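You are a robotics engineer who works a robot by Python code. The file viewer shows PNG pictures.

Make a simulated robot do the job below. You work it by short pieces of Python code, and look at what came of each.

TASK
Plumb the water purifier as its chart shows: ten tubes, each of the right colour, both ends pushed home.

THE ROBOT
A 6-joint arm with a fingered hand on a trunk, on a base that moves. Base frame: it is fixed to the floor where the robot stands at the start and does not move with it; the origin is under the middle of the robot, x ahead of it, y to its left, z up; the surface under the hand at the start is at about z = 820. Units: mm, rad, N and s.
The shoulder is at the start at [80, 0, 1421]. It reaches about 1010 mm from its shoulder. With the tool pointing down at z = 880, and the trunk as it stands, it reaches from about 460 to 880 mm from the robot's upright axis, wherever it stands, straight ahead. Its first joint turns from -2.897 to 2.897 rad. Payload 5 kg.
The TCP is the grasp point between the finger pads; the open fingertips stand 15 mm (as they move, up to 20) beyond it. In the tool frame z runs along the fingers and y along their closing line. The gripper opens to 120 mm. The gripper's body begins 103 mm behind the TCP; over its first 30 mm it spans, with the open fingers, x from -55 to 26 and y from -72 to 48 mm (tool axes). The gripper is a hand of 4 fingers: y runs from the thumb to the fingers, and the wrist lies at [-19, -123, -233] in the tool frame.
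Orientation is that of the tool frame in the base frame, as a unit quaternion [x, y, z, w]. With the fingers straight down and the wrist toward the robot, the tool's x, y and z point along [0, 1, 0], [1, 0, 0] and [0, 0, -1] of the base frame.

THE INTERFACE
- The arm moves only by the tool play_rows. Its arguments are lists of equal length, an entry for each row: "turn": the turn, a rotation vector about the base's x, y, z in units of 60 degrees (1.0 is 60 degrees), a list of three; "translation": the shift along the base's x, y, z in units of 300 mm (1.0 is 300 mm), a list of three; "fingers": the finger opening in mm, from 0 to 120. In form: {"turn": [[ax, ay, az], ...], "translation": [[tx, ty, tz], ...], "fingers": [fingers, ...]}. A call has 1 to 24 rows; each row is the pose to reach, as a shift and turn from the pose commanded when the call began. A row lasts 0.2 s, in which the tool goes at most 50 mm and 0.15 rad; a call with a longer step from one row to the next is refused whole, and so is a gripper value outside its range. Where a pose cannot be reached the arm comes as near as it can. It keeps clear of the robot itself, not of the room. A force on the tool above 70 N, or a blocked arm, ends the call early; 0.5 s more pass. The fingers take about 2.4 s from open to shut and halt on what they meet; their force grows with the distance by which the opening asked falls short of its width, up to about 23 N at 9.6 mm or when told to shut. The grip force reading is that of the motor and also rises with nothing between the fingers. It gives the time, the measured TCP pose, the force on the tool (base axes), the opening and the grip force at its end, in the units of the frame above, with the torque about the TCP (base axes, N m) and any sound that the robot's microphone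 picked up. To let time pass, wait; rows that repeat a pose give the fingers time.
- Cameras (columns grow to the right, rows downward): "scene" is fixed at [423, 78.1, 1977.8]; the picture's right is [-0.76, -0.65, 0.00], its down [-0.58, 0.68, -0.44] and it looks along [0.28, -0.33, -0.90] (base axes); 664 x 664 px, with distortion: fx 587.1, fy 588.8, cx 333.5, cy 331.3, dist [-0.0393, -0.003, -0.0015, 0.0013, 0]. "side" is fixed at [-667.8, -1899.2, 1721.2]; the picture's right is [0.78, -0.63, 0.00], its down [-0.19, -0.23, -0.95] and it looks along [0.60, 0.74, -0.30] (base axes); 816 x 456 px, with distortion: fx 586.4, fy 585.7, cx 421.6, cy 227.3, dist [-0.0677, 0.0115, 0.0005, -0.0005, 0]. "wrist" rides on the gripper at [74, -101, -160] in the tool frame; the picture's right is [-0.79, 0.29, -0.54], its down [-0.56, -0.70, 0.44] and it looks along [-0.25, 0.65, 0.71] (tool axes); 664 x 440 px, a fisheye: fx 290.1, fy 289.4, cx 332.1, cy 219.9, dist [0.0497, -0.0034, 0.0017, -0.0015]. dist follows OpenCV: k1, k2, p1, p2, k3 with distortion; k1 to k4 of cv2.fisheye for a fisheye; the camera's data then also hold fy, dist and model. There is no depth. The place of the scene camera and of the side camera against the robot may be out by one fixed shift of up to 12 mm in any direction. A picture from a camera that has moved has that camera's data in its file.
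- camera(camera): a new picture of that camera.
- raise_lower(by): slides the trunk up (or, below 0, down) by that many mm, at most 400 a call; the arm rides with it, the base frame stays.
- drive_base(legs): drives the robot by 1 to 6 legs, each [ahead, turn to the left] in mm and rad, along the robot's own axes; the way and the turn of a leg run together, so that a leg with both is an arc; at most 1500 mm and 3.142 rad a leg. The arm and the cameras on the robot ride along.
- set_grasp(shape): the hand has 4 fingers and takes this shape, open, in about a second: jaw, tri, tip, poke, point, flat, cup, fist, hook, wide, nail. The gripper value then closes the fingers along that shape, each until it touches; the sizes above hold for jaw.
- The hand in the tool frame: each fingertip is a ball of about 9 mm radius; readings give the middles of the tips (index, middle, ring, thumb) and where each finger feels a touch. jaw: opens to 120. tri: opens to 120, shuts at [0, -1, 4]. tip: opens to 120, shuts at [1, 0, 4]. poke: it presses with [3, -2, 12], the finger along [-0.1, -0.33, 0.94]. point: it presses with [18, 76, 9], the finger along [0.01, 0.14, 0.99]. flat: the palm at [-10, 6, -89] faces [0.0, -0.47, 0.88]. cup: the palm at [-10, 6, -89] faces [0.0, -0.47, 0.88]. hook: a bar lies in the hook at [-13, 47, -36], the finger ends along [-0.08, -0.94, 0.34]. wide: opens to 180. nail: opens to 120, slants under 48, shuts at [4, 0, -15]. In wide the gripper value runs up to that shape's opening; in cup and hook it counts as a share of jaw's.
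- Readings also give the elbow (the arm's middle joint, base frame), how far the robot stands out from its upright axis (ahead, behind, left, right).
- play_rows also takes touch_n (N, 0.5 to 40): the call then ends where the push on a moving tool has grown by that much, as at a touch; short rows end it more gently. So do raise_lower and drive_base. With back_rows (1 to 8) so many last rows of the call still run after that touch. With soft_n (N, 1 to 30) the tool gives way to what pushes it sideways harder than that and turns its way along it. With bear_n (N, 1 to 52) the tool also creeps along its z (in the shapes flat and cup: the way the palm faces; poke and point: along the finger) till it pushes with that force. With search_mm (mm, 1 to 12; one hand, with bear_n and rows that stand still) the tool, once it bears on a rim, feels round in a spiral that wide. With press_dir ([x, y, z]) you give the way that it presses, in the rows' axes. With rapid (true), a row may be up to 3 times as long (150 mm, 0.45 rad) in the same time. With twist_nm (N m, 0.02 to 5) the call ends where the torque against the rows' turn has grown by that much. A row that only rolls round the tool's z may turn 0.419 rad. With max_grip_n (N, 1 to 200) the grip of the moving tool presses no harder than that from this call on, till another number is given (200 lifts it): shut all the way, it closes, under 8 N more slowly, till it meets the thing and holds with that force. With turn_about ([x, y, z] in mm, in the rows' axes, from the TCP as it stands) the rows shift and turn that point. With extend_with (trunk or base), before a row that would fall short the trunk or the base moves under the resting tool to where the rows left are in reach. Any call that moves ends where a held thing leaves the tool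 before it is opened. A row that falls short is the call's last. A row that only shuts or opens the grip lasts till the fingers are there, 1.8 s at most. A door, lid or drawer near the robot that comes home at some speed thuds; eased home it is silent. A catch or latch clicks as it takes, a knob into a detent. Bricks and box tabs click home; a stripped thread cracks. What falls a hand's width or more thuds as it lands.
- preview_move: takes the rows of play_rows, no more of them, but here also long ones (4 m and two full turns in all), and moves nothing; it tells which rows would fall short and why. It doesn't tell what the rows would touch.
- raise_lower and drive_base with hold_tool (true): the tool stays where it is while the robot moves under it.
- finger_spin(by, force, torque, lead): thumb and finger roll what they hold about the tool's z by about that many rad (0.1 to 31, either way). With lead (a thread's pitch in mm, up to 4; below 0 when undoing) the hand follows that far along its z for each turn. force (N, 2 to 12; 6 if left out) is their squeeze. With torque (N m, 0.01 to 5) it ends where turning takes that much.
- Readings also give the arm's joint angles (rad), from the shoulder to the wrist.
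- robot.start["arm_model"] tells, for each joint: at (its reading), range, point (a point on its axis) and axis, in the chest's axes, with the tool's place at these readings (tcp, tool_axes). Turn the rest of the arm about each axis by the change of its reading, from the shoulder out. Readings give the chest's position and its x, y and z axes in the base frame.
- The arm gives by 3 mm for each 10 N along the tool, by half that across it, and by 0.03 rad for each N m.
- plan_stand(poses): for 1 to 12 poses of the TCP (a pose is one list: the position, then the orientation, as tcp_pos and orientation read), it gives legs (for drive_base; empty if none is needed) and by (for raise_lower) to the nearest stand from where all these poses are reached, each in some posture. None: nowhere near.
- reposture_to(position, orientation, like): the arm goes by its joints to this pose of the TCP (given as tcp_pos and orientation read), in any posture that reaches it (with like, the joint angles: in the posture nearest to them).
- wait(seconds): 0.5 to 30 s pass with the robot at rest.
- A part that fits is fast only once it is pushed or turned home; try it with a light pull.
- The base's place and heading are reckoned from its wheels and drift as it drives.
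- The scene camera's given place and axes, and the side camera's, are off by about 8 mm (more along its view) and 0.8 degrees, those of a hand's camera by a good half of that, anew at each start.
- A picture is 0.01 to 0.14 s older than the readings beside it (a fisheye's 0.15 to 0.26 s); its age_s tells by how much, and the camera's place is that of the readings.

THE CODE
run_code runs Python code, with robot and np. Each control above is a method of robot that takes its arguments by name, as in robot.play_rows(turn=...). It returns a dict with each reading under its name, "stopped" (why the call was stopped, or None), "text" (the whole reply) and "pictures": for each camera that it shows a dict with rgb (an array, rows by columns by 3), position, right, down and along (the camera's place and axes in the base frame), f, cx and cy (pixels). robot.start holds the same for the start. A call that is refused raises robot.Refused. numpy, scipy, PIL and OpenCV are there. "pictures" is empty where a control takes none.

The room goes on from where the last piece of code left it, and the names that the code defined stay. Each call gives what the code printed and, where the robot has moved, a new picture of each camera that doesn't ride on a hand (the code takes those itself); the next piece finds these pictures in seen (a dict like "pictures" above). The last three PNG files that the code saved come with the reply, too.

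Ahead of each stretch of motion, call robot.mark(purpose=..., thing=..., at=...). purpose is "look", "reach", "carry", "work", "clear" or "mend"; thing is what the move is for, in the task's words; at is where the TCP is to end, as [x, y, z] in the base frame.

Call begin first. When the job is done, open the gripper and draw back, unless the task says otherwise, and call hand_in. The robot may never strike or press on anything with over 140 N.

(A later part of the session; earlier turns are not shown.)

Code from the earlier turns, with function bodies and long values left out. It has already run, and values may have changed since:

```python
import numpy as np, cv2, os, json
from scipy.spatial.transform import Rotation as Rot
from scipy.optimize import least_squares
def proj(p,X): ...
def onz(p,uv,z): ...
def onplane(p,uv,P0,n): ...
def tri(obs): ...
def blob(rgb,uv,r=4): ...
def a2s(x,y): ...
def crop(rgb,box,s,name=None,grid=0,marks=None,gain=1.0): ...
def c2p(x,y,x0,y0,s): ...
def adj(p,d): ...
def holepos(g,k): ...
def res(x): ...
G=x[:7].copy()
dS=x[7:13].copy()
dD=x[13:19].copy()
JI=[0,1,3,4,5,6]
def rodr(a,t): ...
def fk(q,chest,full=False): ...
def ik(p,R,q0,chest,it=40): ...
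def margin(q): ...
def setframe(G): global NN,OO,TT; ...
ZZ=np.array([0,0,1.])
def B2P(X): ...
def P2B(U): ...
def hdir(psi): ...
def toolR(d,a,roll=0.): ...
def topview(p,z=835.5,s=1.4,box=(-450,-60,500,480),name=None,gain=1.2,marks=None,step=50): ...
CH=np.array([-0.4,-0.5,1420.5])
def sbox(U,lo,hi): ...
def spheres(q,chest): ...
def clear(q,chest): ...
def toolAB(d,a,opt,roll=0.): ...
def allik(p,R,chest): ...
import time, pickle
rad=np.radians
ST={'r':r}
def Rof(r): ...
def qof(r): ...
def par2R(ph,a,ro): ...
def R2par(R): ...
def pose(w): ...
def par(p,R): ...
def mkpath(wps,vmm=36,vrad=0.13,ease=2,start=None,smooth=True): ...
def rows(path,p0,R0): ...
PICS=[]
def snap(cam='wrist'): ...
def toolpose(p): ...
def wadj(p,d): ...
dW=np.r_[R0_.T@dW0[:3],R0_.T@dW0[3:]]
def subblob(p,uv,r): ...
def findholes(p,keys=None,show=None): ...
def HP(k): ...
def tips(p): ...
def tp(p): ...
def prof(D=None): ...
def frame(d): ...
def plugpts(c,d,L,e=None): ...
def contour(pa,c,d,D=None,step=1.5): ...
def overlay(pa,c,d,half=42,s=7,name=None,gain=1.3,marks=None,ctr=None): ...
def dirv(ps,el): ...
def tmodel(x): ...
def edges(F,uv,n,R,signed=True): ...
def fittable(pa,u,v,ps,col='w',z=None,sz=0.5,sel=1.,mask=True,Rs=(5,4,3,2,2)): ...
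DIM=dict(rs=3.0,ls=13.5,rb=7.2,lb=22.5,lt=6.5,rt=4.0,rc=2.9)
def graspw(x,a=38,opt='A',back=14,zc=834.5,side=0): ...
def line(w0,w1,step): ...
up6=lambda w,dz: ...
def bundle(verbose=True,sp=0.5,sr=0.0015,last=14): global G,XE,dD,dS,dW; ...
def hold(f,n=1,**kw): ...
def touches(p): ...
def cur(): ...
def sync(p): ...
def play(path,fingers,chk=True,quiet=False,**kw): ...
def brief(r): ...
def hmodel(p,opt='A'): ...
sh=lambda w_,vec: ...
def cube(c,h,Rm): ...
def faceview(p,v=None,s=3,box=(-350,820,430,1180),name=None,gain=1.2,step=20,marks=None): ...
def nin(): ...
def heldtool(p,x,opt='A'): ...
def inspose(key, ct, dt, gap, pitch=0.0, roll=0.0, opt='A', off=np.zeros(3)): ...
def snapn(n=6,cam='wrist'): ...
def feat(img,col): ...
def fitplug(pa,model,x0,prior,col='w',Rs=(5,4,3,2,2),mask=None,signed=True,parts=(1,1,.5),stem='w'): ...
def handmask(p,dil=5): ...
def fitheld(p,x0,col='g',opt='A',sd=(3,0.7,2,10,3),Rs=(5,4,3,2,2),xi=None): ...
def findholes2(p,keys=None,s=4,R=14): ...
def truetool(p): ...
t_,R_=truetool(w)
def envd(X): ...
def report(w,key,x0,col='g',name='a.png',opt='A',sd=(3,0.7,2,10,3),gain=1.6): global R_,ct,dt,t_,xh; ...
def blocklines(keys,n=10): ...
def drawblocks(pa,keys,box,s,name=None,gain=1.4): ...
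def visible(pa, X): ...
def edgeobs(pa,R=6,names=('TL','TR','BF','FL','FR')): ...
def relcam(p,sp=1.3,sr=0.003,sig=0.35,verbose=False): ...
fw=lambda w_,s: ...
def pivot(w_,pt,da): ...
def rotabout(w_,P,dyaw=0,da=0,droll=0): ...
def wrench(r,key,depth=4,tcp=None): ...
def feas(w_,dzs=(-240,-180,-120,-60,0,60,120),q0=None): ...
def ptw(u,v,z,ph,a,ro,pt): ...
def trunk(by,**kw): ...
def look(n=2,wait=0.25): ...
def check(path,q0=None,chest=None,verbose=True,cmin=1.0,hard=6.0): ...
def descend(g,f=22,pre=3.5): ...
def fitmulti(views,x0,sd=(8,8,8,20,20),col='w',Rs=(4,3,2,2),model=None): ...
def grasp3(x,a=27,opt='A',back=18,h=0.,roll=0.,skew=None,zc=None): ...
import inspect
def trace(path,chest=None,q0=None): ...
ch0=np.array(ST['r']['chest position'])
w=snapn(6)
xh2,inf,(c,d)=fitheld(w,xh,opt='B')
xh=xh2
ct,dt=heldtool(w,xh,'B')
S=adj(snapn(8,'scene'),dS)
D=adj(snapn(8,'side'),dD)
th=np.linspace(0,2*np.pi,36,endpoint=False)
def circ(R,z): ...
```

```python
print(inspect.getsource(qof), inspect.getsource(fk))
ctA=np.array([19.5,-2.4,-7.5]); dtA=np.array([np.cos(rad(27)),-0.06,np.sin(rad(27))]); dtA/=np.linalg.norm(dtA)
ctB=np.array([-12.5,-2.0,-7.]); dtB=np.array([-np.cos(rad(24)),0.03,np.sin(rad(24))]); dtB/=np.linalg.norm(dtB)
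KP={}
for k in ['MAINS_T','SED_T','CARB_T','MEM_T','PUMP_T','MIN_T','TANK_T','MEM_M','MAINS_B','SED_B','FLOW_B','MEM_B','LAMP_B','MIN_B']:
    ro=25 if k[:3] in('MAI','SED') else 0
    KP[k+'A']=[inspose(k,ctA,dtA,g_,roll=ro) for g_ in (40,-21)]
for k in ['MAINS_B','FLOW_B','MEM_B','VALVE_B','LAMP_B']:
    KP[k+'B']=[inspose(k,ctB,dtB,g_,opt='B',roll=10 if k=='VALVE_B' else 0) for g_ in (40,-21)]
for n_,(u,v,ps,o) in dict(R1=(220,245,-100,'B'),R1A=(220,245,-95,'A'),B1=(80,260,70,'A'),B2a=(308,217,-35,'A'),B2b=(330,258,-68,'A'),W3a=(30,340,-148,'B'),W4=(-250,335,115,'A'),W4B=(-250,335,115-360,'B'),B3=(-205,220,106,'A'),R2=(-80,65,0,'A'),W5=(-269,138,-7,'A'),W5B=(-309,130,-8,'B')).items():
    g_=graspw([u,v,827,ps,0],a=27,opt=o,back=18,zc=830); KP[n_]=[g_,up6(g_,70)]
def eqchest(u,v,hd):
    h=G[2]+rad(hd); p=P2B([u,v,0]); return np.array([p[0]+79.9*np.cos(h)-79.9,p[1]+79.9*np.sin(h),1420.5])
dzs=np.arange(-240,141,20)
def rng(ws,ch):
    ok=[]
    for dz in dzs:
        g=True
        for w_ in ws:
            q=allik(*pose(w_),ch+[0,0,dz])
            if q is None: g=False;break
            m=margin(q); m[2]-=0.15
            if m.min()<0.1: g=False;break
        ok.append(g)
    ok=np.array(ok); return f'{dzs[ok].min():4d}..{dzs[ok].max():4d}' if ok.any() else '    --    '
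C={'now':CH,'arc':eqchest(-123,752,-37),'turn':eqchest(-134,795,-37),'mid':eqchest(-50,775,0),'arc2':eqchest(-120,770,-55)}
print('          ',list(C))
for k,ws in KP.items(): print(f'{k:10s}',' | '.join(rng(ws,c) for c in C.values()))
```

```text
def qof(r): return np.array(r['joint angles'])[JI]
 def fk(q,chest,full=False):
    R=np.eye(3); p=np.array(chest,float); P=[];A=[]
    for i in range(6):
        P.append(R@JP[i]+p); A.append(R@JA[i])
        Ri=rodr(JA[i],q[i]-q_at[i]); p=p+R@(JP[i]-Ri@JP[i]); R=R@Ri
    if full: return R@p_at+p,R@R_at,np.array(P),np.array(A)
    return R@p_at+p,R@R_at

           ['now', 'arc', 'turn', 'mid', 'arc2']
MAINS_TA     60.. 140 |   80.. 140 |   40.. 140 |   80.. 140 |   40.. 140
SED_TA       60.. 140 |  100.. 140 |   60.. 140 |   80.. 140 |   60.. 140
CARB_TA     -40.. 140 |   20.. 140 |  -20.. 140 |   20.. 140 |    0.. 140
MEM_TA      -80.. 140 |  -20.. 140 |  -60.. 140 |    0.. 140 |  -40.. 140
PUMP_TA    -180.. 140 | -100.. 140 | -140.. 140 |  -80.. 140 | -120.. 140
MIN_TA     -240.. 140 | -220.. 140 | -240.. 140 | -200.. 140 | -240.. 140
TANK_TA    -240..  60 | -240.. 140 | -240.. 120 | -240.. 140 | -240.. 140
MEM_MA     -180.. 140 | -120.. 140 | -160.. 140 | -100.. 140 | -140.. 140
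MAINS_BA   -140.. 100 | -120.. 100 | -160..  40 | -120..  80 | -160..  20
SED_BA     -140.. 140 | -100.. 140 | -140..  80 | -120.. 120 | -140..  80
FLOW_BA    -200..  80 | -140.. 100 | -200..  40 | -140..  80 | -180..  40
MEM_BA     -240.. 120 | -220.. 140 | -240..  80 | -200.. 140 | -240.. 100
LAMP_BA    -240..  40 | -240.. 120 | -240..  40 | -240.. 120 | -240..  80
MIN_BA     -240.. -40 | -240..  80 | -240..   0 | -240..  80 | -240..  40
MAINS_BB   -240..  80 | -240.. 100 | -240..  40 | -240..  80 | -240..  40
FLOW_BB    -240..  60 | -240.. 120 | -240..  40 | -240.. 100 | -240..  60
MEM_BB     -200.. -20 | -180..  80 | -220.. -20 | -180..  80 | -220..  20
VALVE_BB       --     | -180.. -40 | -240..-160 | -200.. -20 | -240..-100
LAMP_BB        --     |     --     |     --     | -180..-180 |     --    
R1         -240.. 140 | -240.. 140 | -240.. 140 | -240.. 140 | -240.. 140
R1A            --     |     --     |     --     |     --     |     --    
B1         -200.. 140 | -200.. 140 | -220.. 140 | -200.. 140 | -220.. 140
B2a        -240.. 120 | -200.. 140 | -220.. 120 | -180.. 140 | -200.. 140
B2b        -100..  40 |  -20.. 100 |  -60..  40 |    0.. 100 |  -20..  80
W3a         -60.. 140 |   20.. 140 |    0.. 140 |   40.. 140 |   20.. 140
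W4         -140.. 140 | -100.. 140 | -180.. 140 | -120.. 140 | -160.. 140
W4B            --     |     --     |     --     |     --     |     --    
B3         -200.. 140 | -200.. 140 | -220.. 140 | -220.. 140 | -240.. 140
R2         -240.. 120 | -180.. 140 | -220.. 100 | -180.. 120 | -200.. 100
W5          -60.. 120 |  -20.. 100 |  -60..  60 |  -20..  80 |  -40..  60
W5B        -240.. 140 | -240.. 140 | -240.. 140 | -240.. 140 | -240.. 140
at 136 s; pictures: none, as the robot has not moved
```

```python
tg=inspose('VALVE_B',ct,dt,18,roll=11,opt='B'); print(tg)
for hp in (cur(),fw(up6(tg,10),-25),tg):
  for dz in (-110,-70):
    s=''
    for f in (0,0.33,0.66,1):
        hd=9.2-46*f; ch=eqchest(-134+11*f*f,795-43*f,hd)+[0,0,dz]
        q=allik(*pose(hp),ch); s+=' | '+('--' if q is None else f'q3 {q[2]:.2f} q5 {q[4]:.2f}')
    print(hp.round(),dz,s)
for dz in (-110,-90,-70):
    ch=eqchest(-123,752,-37)+[0,0,dz]; check([fw(tg,s) for s in (-20,0,15,32,40)],q0=allik(*pose(tg),ch),chest=ch)
```

```text
[ 75.33  33.35 898.33 178.02 -20.08 -10.99]
[ 95.  85. 965. 174. -18.  -2.] -110  | q3 1.06 q5 -1.93 | q3 1.21 q5 -1.97 | q3 1.32 q5 -1.99 | q3 1.39 q5 -1.99
[ 95.  85. 965. 174. -18.  -2.] -70  | q3 1.01 q5 -1.87 | q3 1.16 q5 -1.91 | q3 1.27 q5 -1.93 | q3 1.35 q5 -1.93
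[ 75.  58. 908. 178. -20. -11.] -110  | q3 0.65 q5 -1.76 | q3 0.88 q5 -1.82 | q3 1.02 q5 -1.84 | q3 1.12 q5 -1.85
[ 75.  58. 908. 178. -20. -11.] -70  | q3 0.46 q5 -1.66 | q3 0.77 q5 -1.75 | q3 0.93 q5 -1.78 | q3 1.04 q5 -1.79
[ 75.  33. 898. 178. -20. -11.] -110  | -- | q3 0.65 q5 -1.72 | q3 0.84 q5 -1.76 | q3 0.96 q5 -1.78
[ 75.  33. 898. 178. -20. -11.] -70  | -- | q3 0.45 q5 -1.62 | q3 0.72 q5 -1.69 | q3 0.86 q5 -1.71
rows 5 ik True margin (0.19, 4, 0) hard (-7.4, 11, 'front', 4) fingers (-9.4, 21, 'front', 4) dq 0.13 q_end [ 0.62  0.98  0.65  0.9  -1.66 -2.01]
rows 5 ik True margin (0.22, 4, 0) hard (-7.4, 11, 'front', 4) fingers (-9.4, 21, 'front', 4) dq 0.15 q_end [ 0.62  0.99  0.57  0.9  -1.62 -2.07]
rows 5 ik True margin (0.25, 4, 0) hard (-7.4, 11, 'front', 4) fingers (-9.3, 21, 'front', 4) dq 0.17 q_end [ 0.62  1.02  0.45  0.9  -1.56 -2.14]
at 136 s; pictures: none, as the robot has not moved
```

```python
def headof(r): return np.arctan2(r['chest axes'][0][1],r['chest axes'][0][0]) if abs(r['robot x, y, heading'][2])>0.05 else 0.
def qof(r):
    q=np.array(r['joint angles'])[JI].copy(); q[0]-=headof(r); return q
def chof(r):
    h=headof(r); return np.array(r['chest position'])+rodr(ZZ,h)@[79.9,0.2,0]-[79.9,0.2,0]
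src=inspect.getsource(check).replace("np.array(ST['r']['chest position'])","chof(ST['r'])"); exec(src)
tg=inspose('VALVE_B',ct,dt,18,roll=5,opt='B'); hp=fw(up6(tg,4),-22)
r=play(mkpath([hp],vmm=20),0)
w0=look(4); print(w0['holes'].keys()); S0=adj(snapn(8,'scene'),dS); D0=adj(snapn(8,'side'),dD)
crop(w0['rgb'],(0,0,664,440),1.5,'a.png',gain=1.3)
report(w0,'VALVE_B',xh,opt='B',name='b.png');
```

```text
rows 6 ik True margin (0.1, 4, 0) hard (41.9, 11, 'front', 5) fingers (36.1, 20, 'front', 5) dq 0.08 q_end [ 0.71  0.95  0.76  0.81 -1.75 -2.06]
t137.9 at [ 76.3  58.3 902.8 177.5 -20.4  -4.9] F [ 0.5 -0.1  0.3] gap 6.6 grip 22.8 tips [5.1, 10.9, -13.8] [3.2, -16.5, -16.6] touch [[3.7, 4.1, -12.6], None, None, [2.4, -8.9, -14.1]] {'stops so far': '1, the hardest at 90 N'}
true [ 76.4  57.9 902.  177.6 -20.8  -4.9] cmd [ 76.5  55.3 901.9 178.  -20.3  -5. ] holes 3
dict_keys(['FLOW_T', 'CARB_T', 'MEM_T'])
held [19.08 -0.18  0.34 19.92  1.97] 1.04 6.0 | tip-hole (u,v,z) [-0.1 41.7  5. ] yaw,pitch 0.4 1.1
at 139 s; pictures: scene, side, a.png, b.png
```

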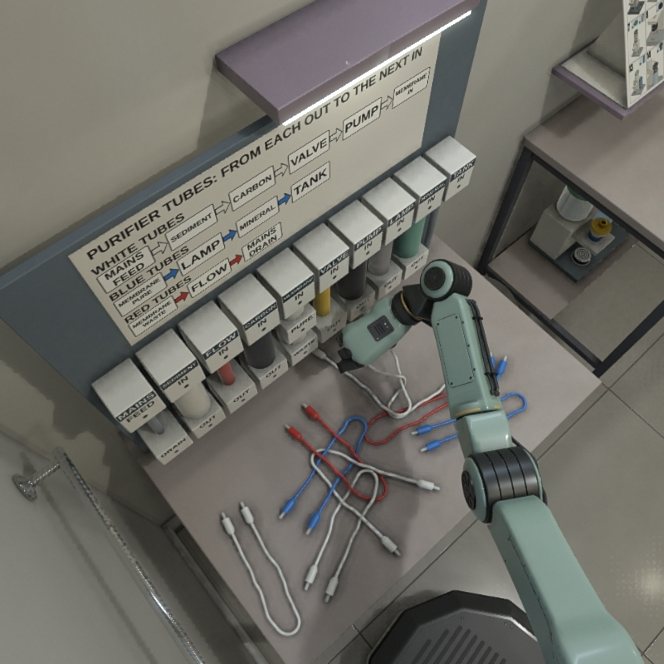

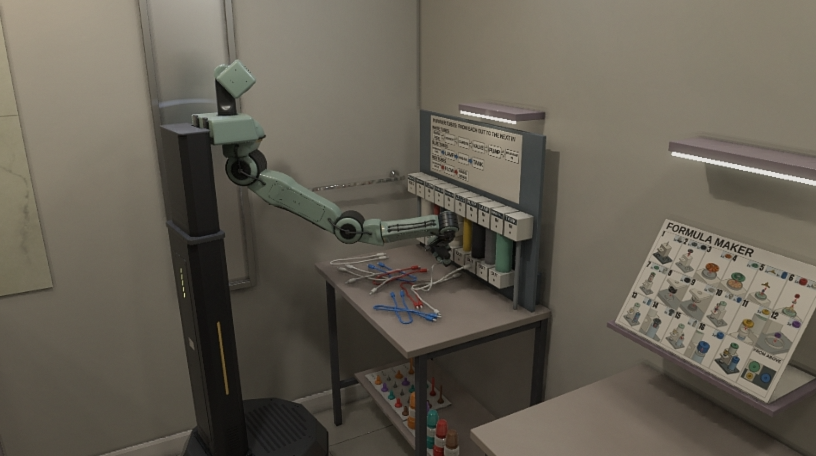

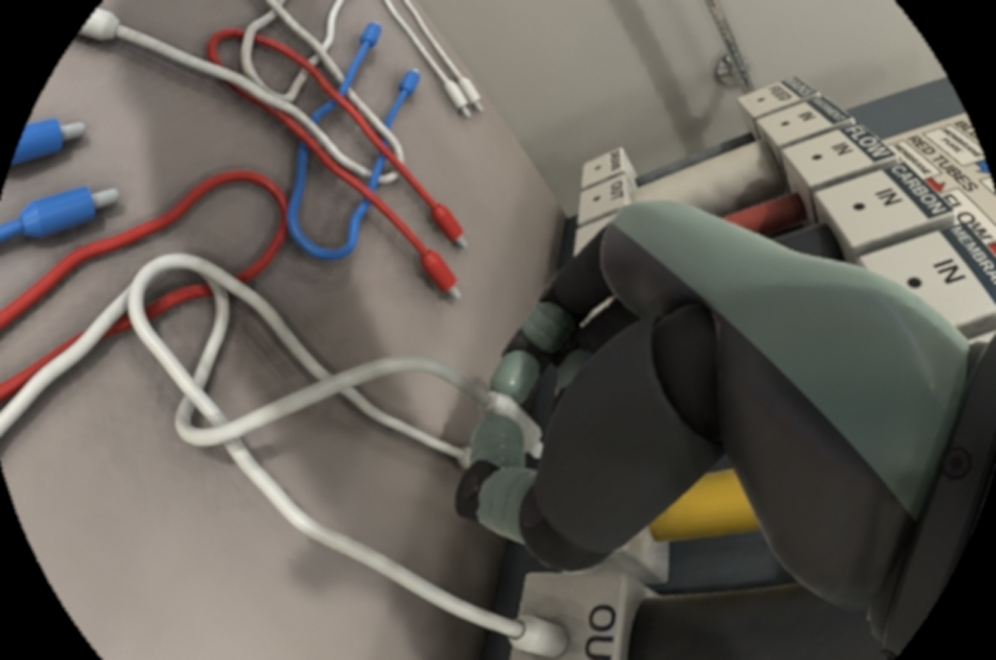

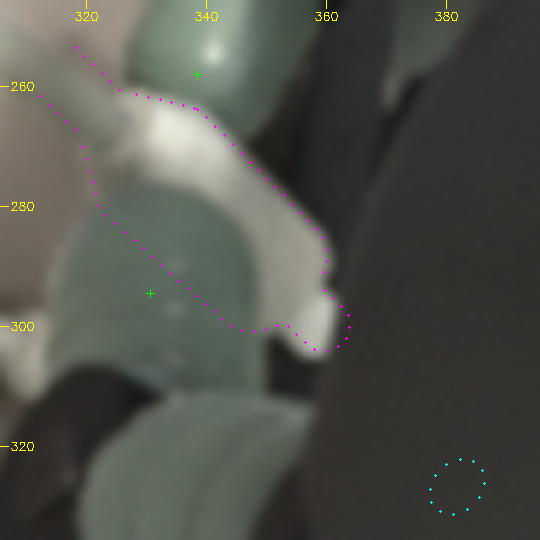

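```python
def fitheld(p,x0,col='g',opt='A',sd=(3,0.7,2,10,3),Rs=(5,4,3,2,2),xi=None,stem=None):
    pa=wadj(p,dW); f=hmodel(p,opt); x0=np.array(x0,float)
    x,inf=fitplug(pa,f,x0 if xi is None else xi,lambda x:1.5*(x-x0)/np.array(sd),col=col,stem=stem or ('w' if col=='w' else 'g'),mask=handmask(p,3),Rs=Rs,parts=(1,1,.3))
    return x,inf,f(x)
report(w0,'VALVE_B',xh,opt='B',col='w',name='b.png');
r=robot.drive_base(legs=[[45,-0.8]],hold_tool=True); ST['r']=r; brief(r); print(r['text'])
S1=adj(snapn(8,'scene'),dS); D1=adj(snapn(8,'side'),dD)
w1=look(4); print(w1['holes'].keys()); crop(w1['rgb'],(0,0,664,440),1.5,'a.png',gain=1.3)
```

```text
held [19.47 -0.22  0.08 22.37  0.6 ] 0.39 14.0 | tip-hole (u,v,z) [ 0.7 41.4  3.8] yaw,pitch 1.5 -1.5
t146.1 at [ 66.5  53.7 903.1 178.  -20.5  -4.7] F [-0.8 -0.7  0.3] gap 6.6 grip 22.7 tips [5.1, 10.9, -13.8] [4.6, -16.6, -17.6] touch [[3.5, 5.3, -11.1], None, None, [4.2, -8.7, -14.5]] {'stops so far': '1, the hardest at 90 N'}
time: 146.1
tcp_pos: [700.3, -314.9, 903.1]
orientation: [0.102, 0.978, 0.023, 0.181]
wrist_force: [0.8, 0.7, 0.3]
ft_torque: [0.0, -0.01, 0.05]
finger_gap: 6.6
grasp_force: 22.7
shape: nail
fingertips: [[5.1, 10.9, -13.8], [-10.5, -2.9, -69.0], [-33.6, -5.7, -78.1], [4.6, -16.6, -17.6]]
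touch: [[3.5, 5.3, -11.1], -, -, [4.2, -8.7, -14.5]]
joint angles: [-0.162, 0.726, 0.0, 1.203, 0.841, -1.838, -1.834]
elbow: [341.8, -250.1, 1035.5]
trunk travel left (down, up): [-591.0, 249.0]
robot x, y, heading: [40.8, -21.0, -0.791]
stands out: [758.0, 296.0, 338.0, 338.0]
chest position: [40.9, -17.9, 1311.9]
chest axes: [[0.7065, -0.7077, -0.0001], [0.7077, 0.7065, -0.0002], [0.0002, 0.0, 1.0]]
stops so far: 1, the hardest at 90 N
true [ 70.2  51.8 901.2 177.5 -20.1  -5.4] cmd [ 76.5  55.3 901.9 178.  -20.3  -5. ] holes 0
dict_keys([])
at 149 s; pictures: scene, side, b.png, a.png
```

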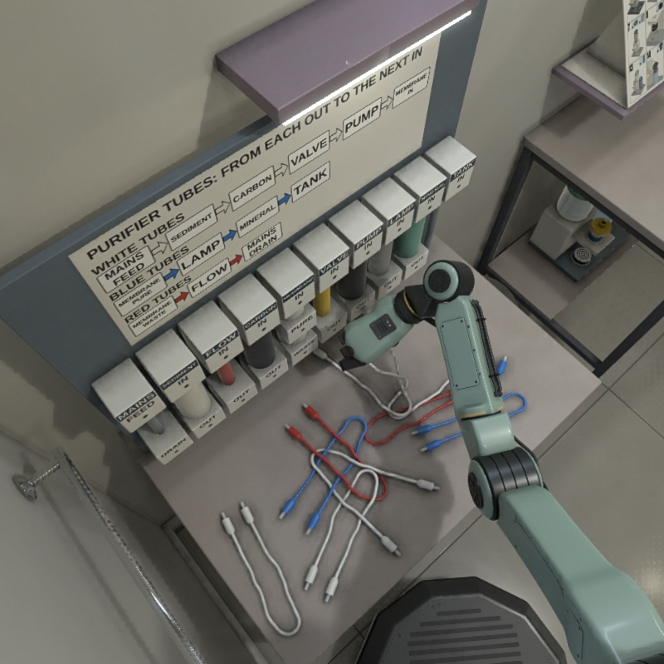

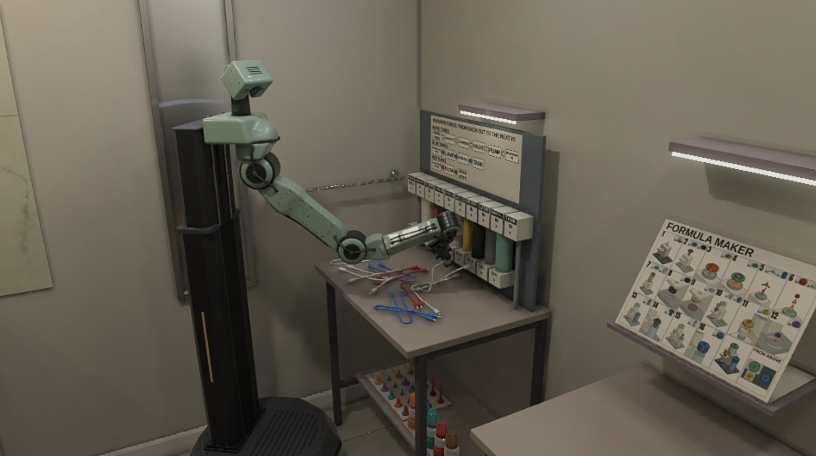

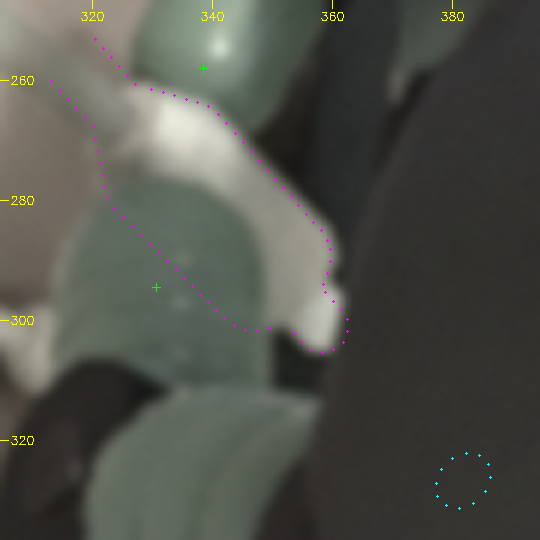

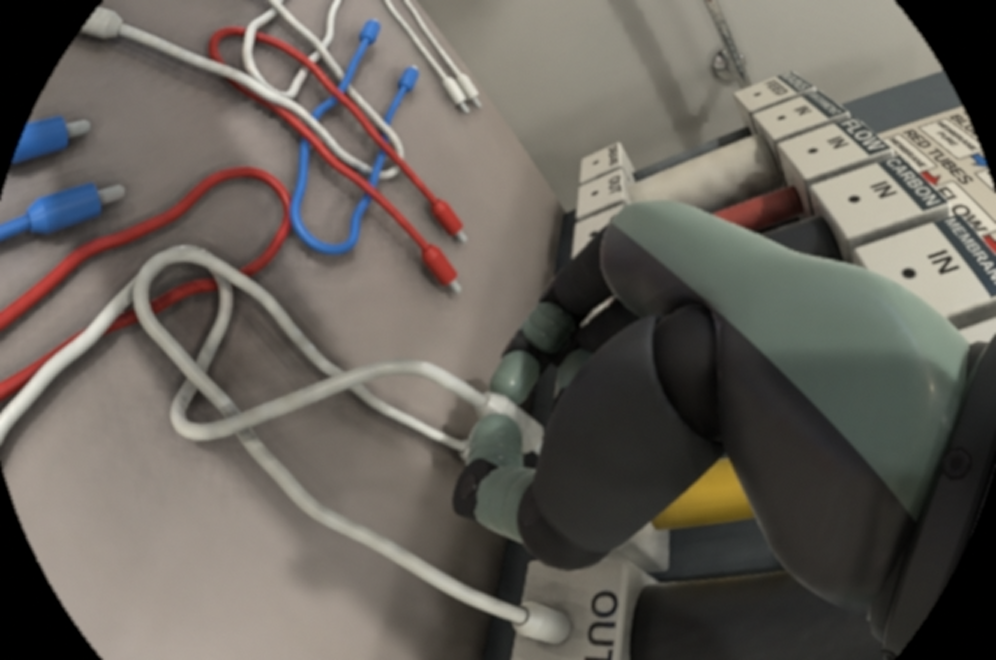

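```python
print(G,dS,dD,dW)
crop(w1['rgb'],(330,230,390,320),8,'b.png',gain=1.8,grid=20)
```

```text
[ 770.68 -262.22   -0.16   77.03  909.71 1009.67 1109.98] [-11.25  -3.94  -5.66  -0.01  -0.01  -0.01] [-8.5  -4.42  9.24 -0.01  0.    0.  ] [-4.76  8.5   5.3   0.01 -0.    0.  ]
at 149 s; pictures: b.png
```

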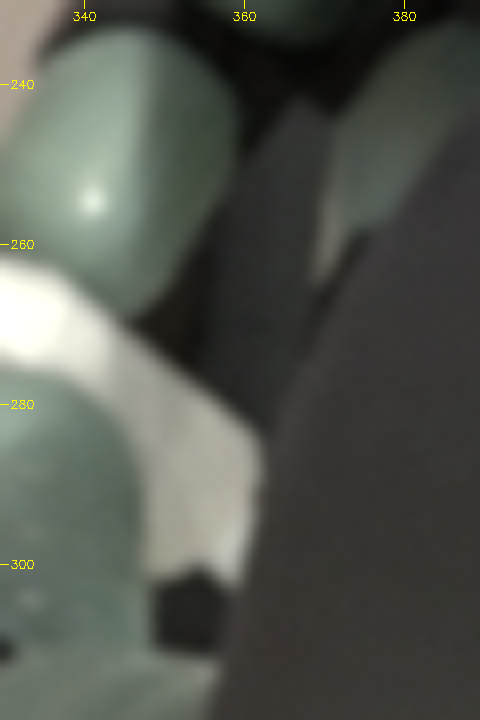

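```python
FR0=dict(G=G.copy(),OO=OO.copy(),NN=NN.copy(),TT=TT.copy(),dS=dS.copy(),dD=dD.copy())
AX=np.array([20.,-10,0])
def setdrift(e):
    # room point X (old frame) -> reckoned frame
    global G,OO,NN,TT,dS,dD,DRIFT
    DRIFT=np.array(e,float); Rz=rodr(ZZ,e[2]); f=lambda X:AX+Rz@(X-AX)+[e[0],e[1],0]
    G=FR0['G'].copy(); G[:2]=f(np.r_[G[:2],0])[:2]; G[2]+=e[2]; OO=f(FR0['OO']); NN=Rz@FR0['NN']; TT=Rz@FR0['TT']
    for nm,cam in (('dS','scene'),('dD','side')):
        p0=robot.start['pictures'][cam]['position']; d=FR0[nm]
        globals()[nm]=np.r_[f(p0+d[:3])-p0,(Rot.from_matrix(Rz)*Rot.from_rotvec(d[3:6])).as_rotvec()]
print(np.array(snapn(1,'scene')['position'])-robot.start['pictures']['scene']['position'])
man={'FLOW_T':(813,150),'CARB_T':(853,199),'MEM_T':(908,272),'SED_T':(780,118),'MAINS_T':(757,93),'MAINS_B':(594,163),'SED_B':(591,193)}
man0={'FLOW_T':(817,157),'CARB_T':(859,206),'MEM_T':(914,281),'SED_T':(784,124),'MAINS_T':(761,99),'MAINS_B':(596,167),'SED_B':(594,197)}
def manual(p,man): return {k:subblob(p,np.array(v)/1.5-0.17,{'MEM_T':7,'CARB_T':6,'FLOW_T':5}.get(k,3))[0] for k,v in man.items()}
h1=manual(w1,man); h0=manual(w0,man0)
def camfit(p,h,sp=30,sr=0.05):
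    pa=wadj(p,dW); XH=np.array([HP(k) for k in h]); U=np.array(list(h.values()))
    s=least_squares(lambda e:np.r_[((proj(adj(pa,e),XH)-U)/0.3).ravel(),e/[sp,sp,sp,sr,sr,sr]],np.zeros(6)); return s.x,np.abs(s.fun[:-6]).max()*0.3
for p,h in ((w0,h0),(w1,h1)): e,m=camfit(p,h); print((e*[1,1,1,57.3,57.3,57.3]).round(2),m)
def driftfit(obs):
    def f(x):
        setdrift(x[:3]); o=[x[:2]/2.,[x[2]/0.03]]
        for i,(p,h) in enumerate(obs):
            e=x[3+6*i:9+6*i]; XH=np.array([HP(k) for k in h]); U=np.array(list(h.values()))
            o+=[((proj(adj(wadj(p,dW),e),XH)-U)/0.35).ravel(),e/[1.3,1.3,1.3,.004,.004,.004]]
        return np.concatenate(o)
    s=least_squares(f,np.zeros(3+6*len(obs)),loss='soft_l1',f_scale=2); setdrift(s.x[:3]); return s.x
x=driftfit([(w1,h1)]); print(x[:2],np.degrees(x[2]),x[3:]*[1,1,1,57,57,57])
findholes2(w1); print(w1['holes'].keys()); w1['holes']=h1; t,R=truetool(w1); print(par(t,R), par(*tp(w1)))
report(w1,'VALVE_B',[19.4,-0.2,0,12,0.6],opt='B',col='w',name='b.png');
```

```text
[0.1 0.1 0. ]
[ 0.38 -0.46  0.47  0.3  -0.18 -0.04] 0.07738569358002678
[-7.24 -9.27  0.95  0.29 -0.14 -1.33] 0.0691027916308542
[-0.51 -0.71] 1.1093375013143552 [ 0.22  0.3   1.12  0.25 -0.15 -0.16]
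dict_keys(['FLOW_T', 'CARB_T', 'MEM_T'])
[ 81.55  58.01 902.26 176.93 -20.66  -5.09] [ 81.99  58.73 900.53 177.08 -20.49  -4.82]
held [19.24 -0.46  1.36 11.05 -0.05] 0.74 23.0 | tip-hole (u,v,z) [ 7.2 42.9  9.3] yaw,pitch 3.8 9.5
at 152 s; pictures: b.png
```

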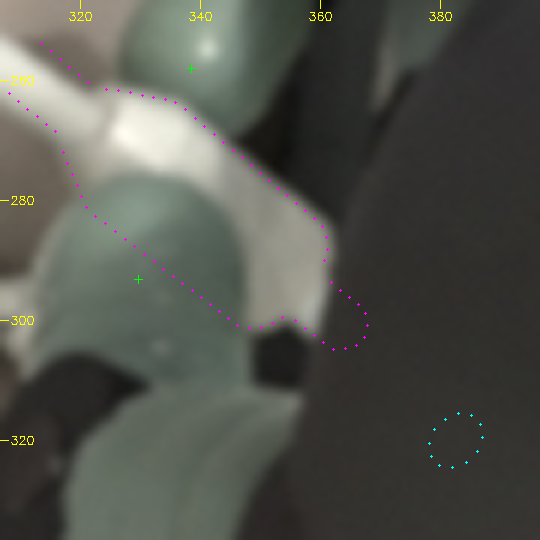

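```python
CH=chof(ST['r']); CH[2]=1420.5
ST['cmd']=par(*truetool(w1))
def tippose(key,pt,ph,a,ro,gap,du=0,dz=0):
    U=B2P(HP(key)-gap*nin())+[du,0,dz]; return ptw(*U,ph,a,ro,pt)
tipt=ct+DIM['ls']*dt; print(tipt)
tg=tippose('VALVE_B',tipt,180,-22,-5,6); print(tg); check([tg,fw(tg,6),fw(tg,12)])
r=play(mkpath([tg],vmm=14),0)
w=look(3); report(w,'VALVE_B',xh,opt='B',col='g',name='b.png'); crop(w['rgb'],(200,100,664,440),2,'a.png',gain=1.3);
```

```text
[-27.31  -3.34  -8.03]
[ 75.51  21.   892.39 180.   -22.    -5.  ]
rows 3 ik True margin (0.26, 4, 0) hard (6.9, 11, 'front', 2) fingers (-2.2, 21, 'front', 2) dq 0.23 q_end [ 0.59  0.86  0.9   0.83 -1.72 -1.98]
rows 5 ik True margin (0.18, 4, 0) hard (14.9, 11, 'front', 4) fingers (4.1, 20, 'front', 4) dq 0.07 q_end [ 0.59  0.82  0.98  0.83 -1.75 -1.96]
t153.7 at [ 75.6  20.4 892.6 179.9 -21.7  -4.7] F [ 0.6  0.3 -0.5] gap 6.1 grip 23.0 tips [5.6, 9.7, -15.6] [2.6, -16.6, -17.4] touch [[4.1, 3.7, -11.8], None, None, [4.1, -9.6, -13.9]] {'stops so far': '1, the hardest at 90 N'}
true [ 75.6  21.3 892.4 180.  -21.9  -5. ] cmd [ 75.5  21.  892.4 180.  -22.   -5. ] holes 6
held [17.66 -0.72  2.76  3.6   0.65] 0.84 19.0 | tip-hole (u,v,z) [0.9 7.8 3.3] yaw,pitch 0.8 17.9
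at 154 s; pictures: scene, side, b.png, a.png
```

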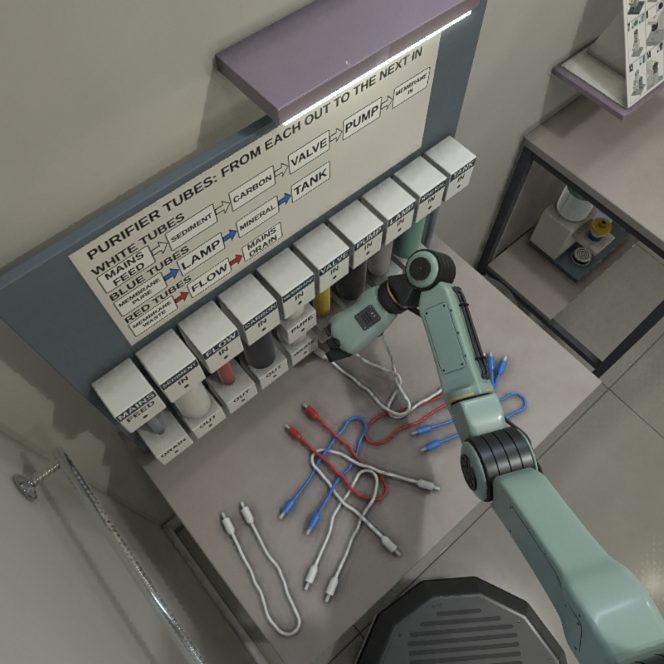

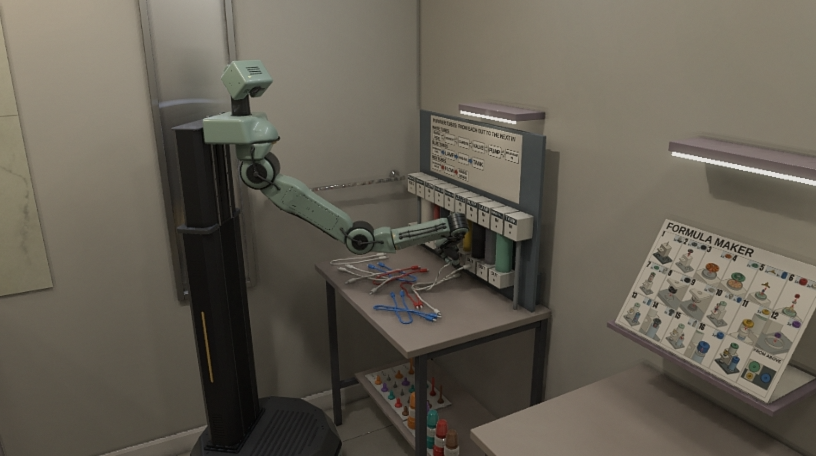

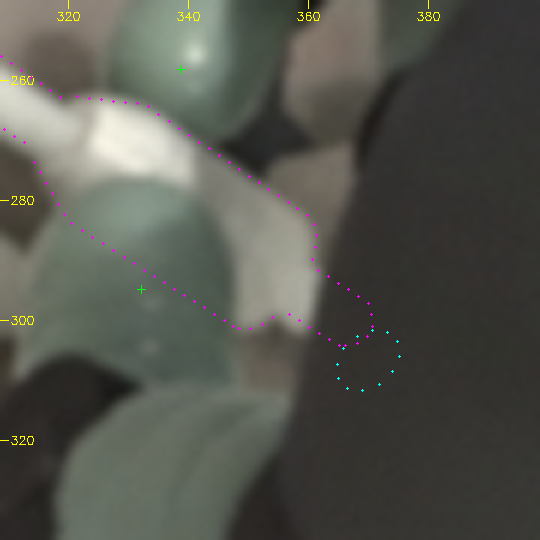

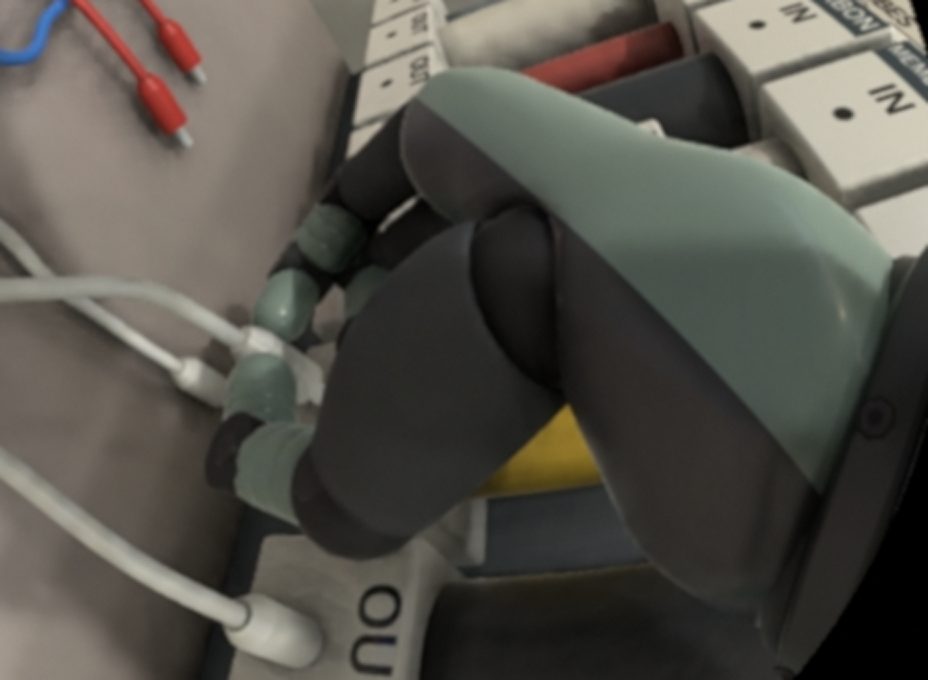

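```python
w=look(3); report(w,'VALVE_B',xh,opt='B',col='g',name='b.png'); ST['cmd']=w['true']
Dp=R_@dt; tipw=t_+R_@(ct+DIM['ls']*dt); mouth=HP('VALVE_B')-0.4*ZZ
a1=sh(cur(),mouth-3*Dp-tipw); a2=sh(a1,6.5*Dp); print(a1,a2); check([a1,a2])
r=play(np.r_[line(cur(),a1,2.5),line(a1,a2,1.0)],0,touch_n=2.0,chk=False)
print(wrench(r,'VALVE_B',1))
w=look(2); report(w,'VALVE_B',xh,opt='B',col='g',name='c.png');
```

```text
true [ 75.6  21.3 892.4 180.  -21.9  -5. ] cmd [ 75.5  21.  892.4 180.  -22.   -5. ] holes 6
held [17.65 -0.78  2.87  2.42  0.61] 0.72 18.0 | tip-hole (u,v,z) [1.  7.9 3.8] yaw,pitch 1.0 19.0
[ 74.55  16.17 887.19 179.96 -21.85  -5.03] [ 74.67  10.05 889.35 179.96 -21.85  -5.03]
rows 2 ik True margin (0.28, 4, 0) hard (6.7, 11, 'front', 1) fingers (-5.0, 21, 'front', 1) dq 0.04 q_end [ 0.59  0.86  0.9   0.83 -1.72 -1.99]
t154.9 at [ 74.4  18.2 893.5 179.9 -21.9  -4.8] F [-0.8  0.5  0.7] gap 6.0 grip 23.3 tips [5.6, 9.7, -15.6] [2.6, -16.6, -17.4] touch [[4.4, 3.8, -11.8], None, [-44.4, 20.0, -35.1], [4.3, -9.5, -13.8]] STOP stopped in row 3: the force on the tool changed by as much as was asked; the commanded pose now lies on the ro {'stops so far': '1, the hardest at 90 N'}
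(array([-0.5,  0.8,  0.7]), array([-2., 24., 11.]))
true [ 74.2  19.2 891.3 180.  -22.   -5. ] cmd [ 74.4  18.2 893.5 179.9 -21.9  -4.8] holes 5
held [17.38 -0.93  3.29  1.93  0.19] 0.76 21.0 | tip-hole (u,v,z) [-0.   6.1  2.5] yaw,pitch 1.4 19.6
at 155 s; pictures: scene, side, b.png, c.png
```

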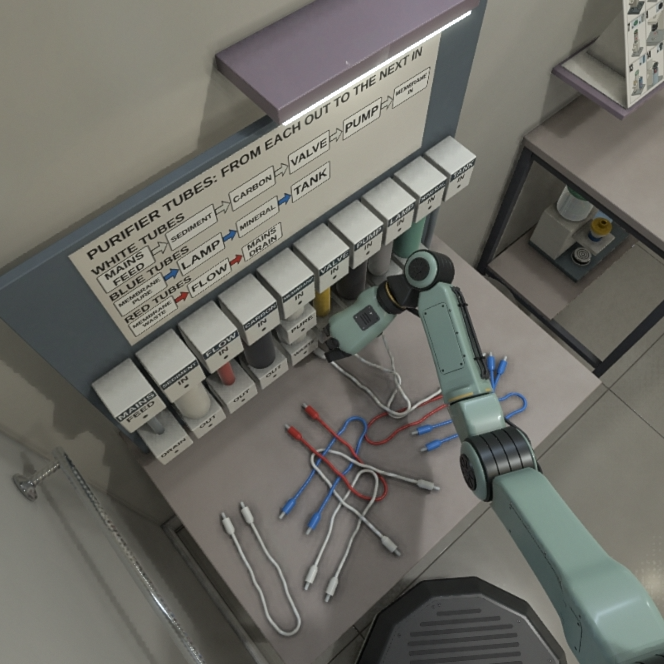

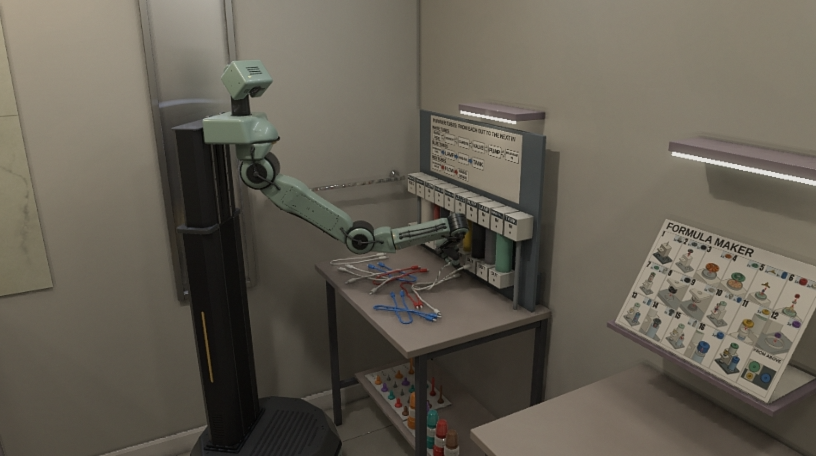

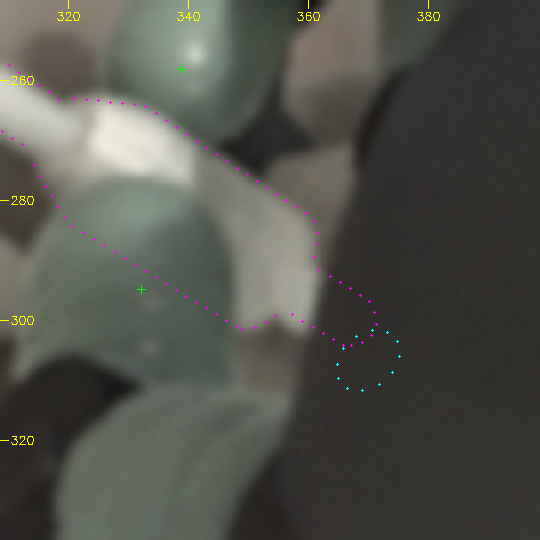

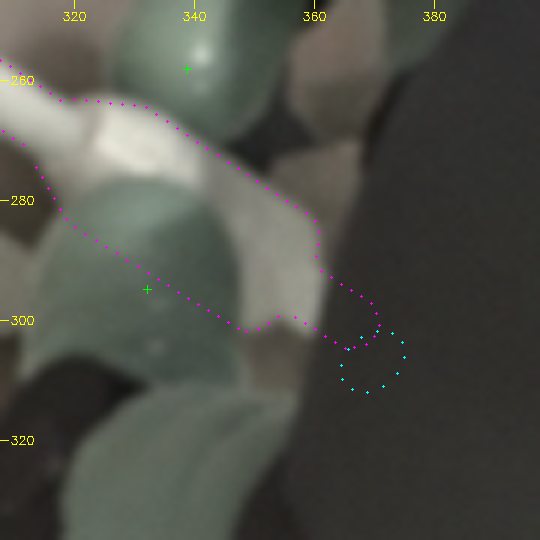

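```python
ST['cmd']=w['true']; tipt=ct+DIM['ls']*dt; pin=ct-xh[0]*dt; print(tipt,pin,cur())
for a in (-38,-42):
    t1=tippose('VALVE_B',tipt,181,a,-5,5,dz=-4); t2=tippose('VALVE_B',tipt,181,a,-5,-2.5,dz=0.3); print(t1,t2)
    check(np.r_[mkpath([t1]),[t2]])
    R1=par2R(*t1[3:]); print('dir',B2P(OO+R1@dt))
L=np.linalg.norm(tipt-pin)
def swing(key,pin,L,p0,a0,a1,ph,ro,depth,n=8,p1=0,dz=0.):
    out=[]
    for f in np.arange(1,n+1)/n:
        pt=rad(p0+(p1-p0)*f); P=HP(key)+depth*nin()+dz*ZZ-L*(np.cos(pt)*nin()+np.sin(pt)*ZZ)
        out.append(ptw(*B2P(P),ph,a0+(a1-a0)*f,ro,pin))
    return np.array(out)
sw=swing('VALVE_B',pin,L,40,-42,-32,181,-5,3.0); print(sw.round(1)); check(np.r_[sw,[fw(sw[-1],6),fw(sw[-1],11),fw(sw[-1],18)]])
```

```text
[-26.96  -4.28 -12.16] [  4.21  -4.38 -13.21] [ 74.22  19.24 891.27 179.96 -22.    -5.03]
[ 74.08  11.55 880.   181.   -38.    -5.  ] [ 74.1    4.05 884.3  181.   -38.    -5.  ]
rows 6 ik True margin (0.28, 4, 0) hard (14.4, 11, 'front', 0) fingers (0.6, 20, 'front', 5) dq 0.06 q_end [ 0.62  0.69  1.12  0.94 -1.59 -2.13]
dir [ 0.03 -0.81  0.59]
[ 73.97   9.7  879.11 181.   -42.    -5.  ] [ 73.99   2.2  883.41 181.   -42.    -5.  ]
rows 6 ik True margin (0.28, 4, 0) hard (14.9, 11, 'front', 0) fingers (2.3, 20, 'front', 5) dq 0.07 q_end [ 0.63  0.66  1.16  0.98 -1.55 -2.18]
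dir [ 0.04 -0.77  0.64]
[[ 75.1   3.5 885.  181.  -40.8  -5. ]
 [ 75.1   5.1 887.  181.  -39.5  -5. ]
 [ 75.1   6.6 889.2 181.  -38.2  -5. ]
 [ 75.1   7.8 891.4 181.  -37.   -5. ]
 [ 75.    8.8 893.8 181.  -35.8  -5. ]
 [ 75.    9.5 896.2 181.  -34.5  -5. ]
 [ 75.   10.1 898.7 181.  -33.2  -5. ]
 [ 75.   10.4 901.2 181.  -32.   -5. ]]
rows 11 ik True margin (0.33, 4, 7) hard (7.2, 11, 'front', 10) fingers (-3.3, 14, 'front', 10) dq 0.20 q_end [ 0.6   0.8   1.    0.9  -1.64 -2.07]
at 155 s; pictures: none, as the robot has not moved
```

```python
robot.mark(purpose='mend',thing='white tube plug, tilted in the pinch: level it in VALVE OUT',at=P2B(sw[-1][:3]).round().tolist())
r=play(mkpath([t1],vmm=10,ease=1),0,quiet=True)
w=look(2); report(w,'VALVE_B',xh,opt='B',col='g',name='a.png'); ST['cmd']=w['true']
tipt=ct+DIM['ls']*dt; pin=ct-xh[0]*dt; L=np.linalg.norm(tipt-pin)
t2=tippose('VALVE_B',tipt,181,-42,-5,-2.5,dz=0.3); t15=tippose('VALVE_B',tipt,181,-42,-5,2.0,dz=-2.6)
r=play(np.r_[line(cur(),t15,2),line(t15,t2,1.1)],0,touch_n=2.5,chk=False); print(wrench(r,'VALVE_B',1))
if not r['stopped']:
    sw=swing('VALVE_B',pin,L,42-xh[3],-42,-32,181,-5,3.2)
    r=play(sw,0,touch_n=6,chk=False); print(wrench(r,'VALVE_B',2))
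w=look(2); report(w,'VALVE_B',[xh[0],xh[1],xh[2],20,0.5],opt='B',col='g',name='c.png',sd=(3,0.7,2,20,3));
```

```text
t156.2 at [ 75.9   8.6 879.9 180.6 -41.9  -4.7] F [-0.5  3.4  0.3] gap 6.2 grip 23.0 tips [5.6, 9.7, -15.6] [3.7, -16.1, -17.3] touch [[4.1, 4.4, -11.4], None, None, [4.2, -9.4, -13.2]] {'stops so far': '1, the hardest at 90 N'}
true [ 75.4  10.  879.4 180.8 -42.1  -4.9] cmd [ 74.    9.7 879.1 181.  -42.   -5. ] holes 4
held [17.58 -0.93  3.2   0.78  0.3 ] 0.89 7.0 | tip-hole (u,v,z) [ 1.1  6.  -3.4] yaw,pitch 2.2 37.7
t159.1 at [ 74.6   9.6 879.7 180.6 -41.8  -4.7] F [0.2 1.5 0.1] gap 5.8 grip 23.7 tips [6.8, 9.9, -15.4] [3.7, -16.1, -17.3] touch [[5.2, 4.0, -11.9], None, None, [4.2, -9.5, -12.4]] STOP stopped in row 2: the force on the tool changed by as much as was asked; the commanded pose now lies on the ro {'stops so far': '1, the hardest at 90 N'}
(array([-1.5, -0.2,  0.1]), array([-28.,  63.,  32.]))
true [ 74.7  10.4 879.8 180.7 -41.8  -4.9] cmd [ 74.6   9.6 879.7 180.6 -41.8  -4.7] holes 4
held [17.74 -1.11  4.66 30.38  0.19] 0.73 12.0 | tip-hole (u,v,z) [ -0.9   0.6 -20. ] yaw,pitch -0.0 11.3
at 159 s; pictures: scene, side, a.png, c.png
```

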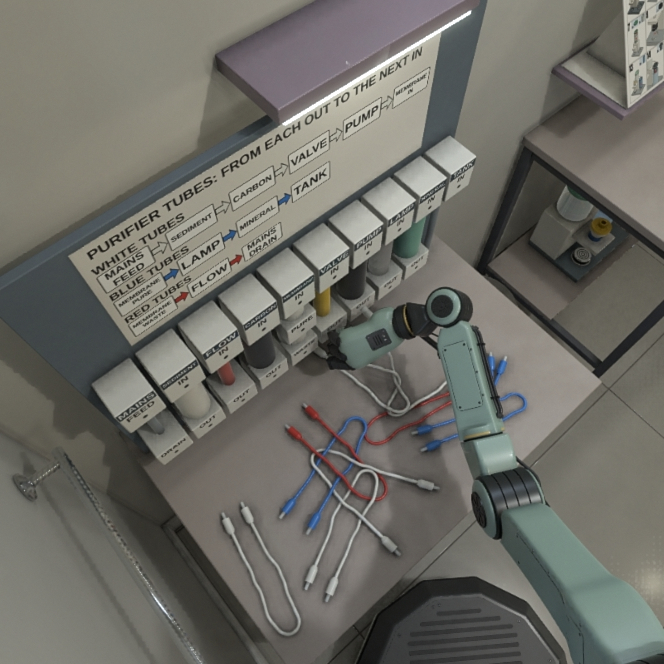

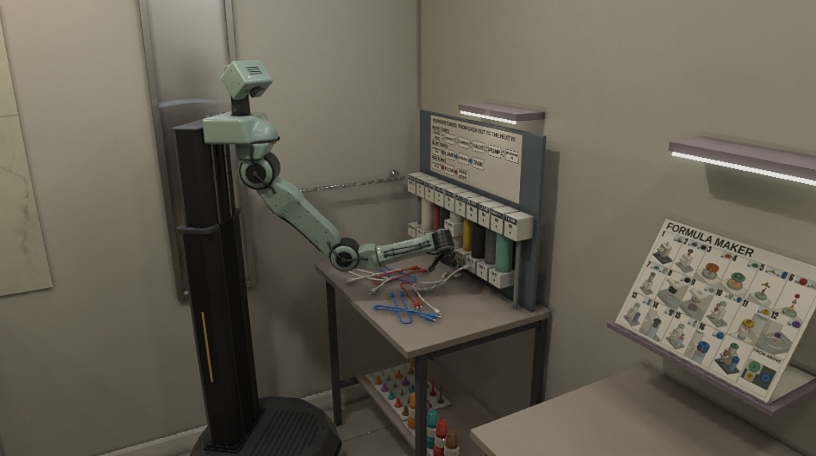

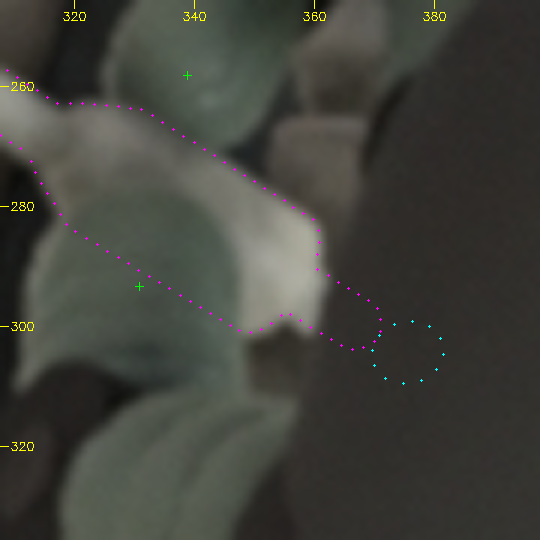

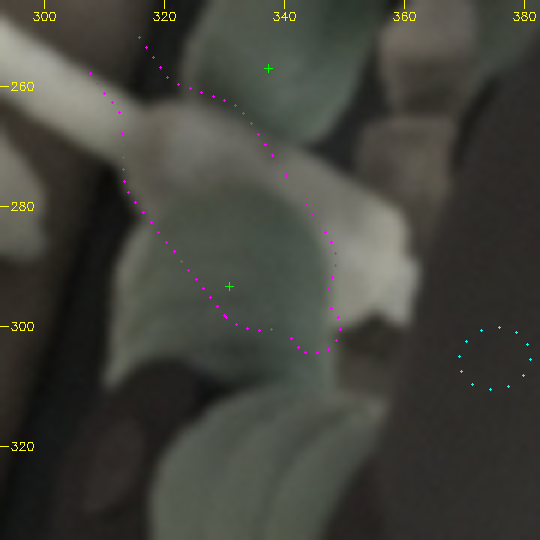

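```python
r=robot.wait(seconds=0.6); ST['r']=r; brief(r); print(wrench(r,'VALVE_B',0), r['ft_torque'])
w=look(6); report(w,'VALVE_B',[17.3,-0.9,3.2,0,0.3],opt='B',col='g',name=None,gain=2.2)
relcam(w,verbose=True)
drawblocks(w['cam'],['VALVE_B','MEM_B','PUMP_B','CARB_B'],(270,200,450,440),4.5,name='a.png',gain=2.2)
crop(w['rgb'],(0,0,664,440),1.6,'b.png',gain=1.5)
D=adj(snapn(12,'side'),dD); m=proj(D,HP('VALVE_B'))[0]; crop(D['rgb'],(m[0]-50,m[1]-45,m[0]+30,m[1]+35),10,'c.png',gain=1.8,marks=[tuple(m)]);
```

```text
t160.4 at [ 73.    9.7 878.6 181.1 -41.8  -4.7] F [0.4 1.8 0. ] mean [0.7 1.9 0.1] gap 5.8 grip 23.6 tips [6.8, 9.9, -15.4] [4.6, -14.4, -16.8] touch [[4.8, 4.2, -10.7], None, None, [3.4, -8.2, -12.3]] {'stops so far': '1, the hardest at 90 N'}
(array([-1.9, -0.7,  0.1]), array([-72.,  72.,  45.])) [-0.05, 0.02, 0.02]
true [ 74.2  10.2 879.8 181.3 -41.7  -4.9] cmd [ 73.    9.7 878.6 181.1 -41.8  -4.7] holes 4
held [18.41 -0.96  3.2  -0.31  0.14] 1.25 5.0 | tip-hole (u,v,z) [-1.   6.3 -2.9] yaw,pitch 2.1 38.3
edges {np.str_('FL'): (-0.59, 17), np.str_('BF'): (0.35, 14)} e [-0.02  0.85 -0.59  0.2  -0.12  0.01] sd [1.01 0.83 0.77]
at 161 s; pictures: scene, side, a.png, b.png, c.png
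```

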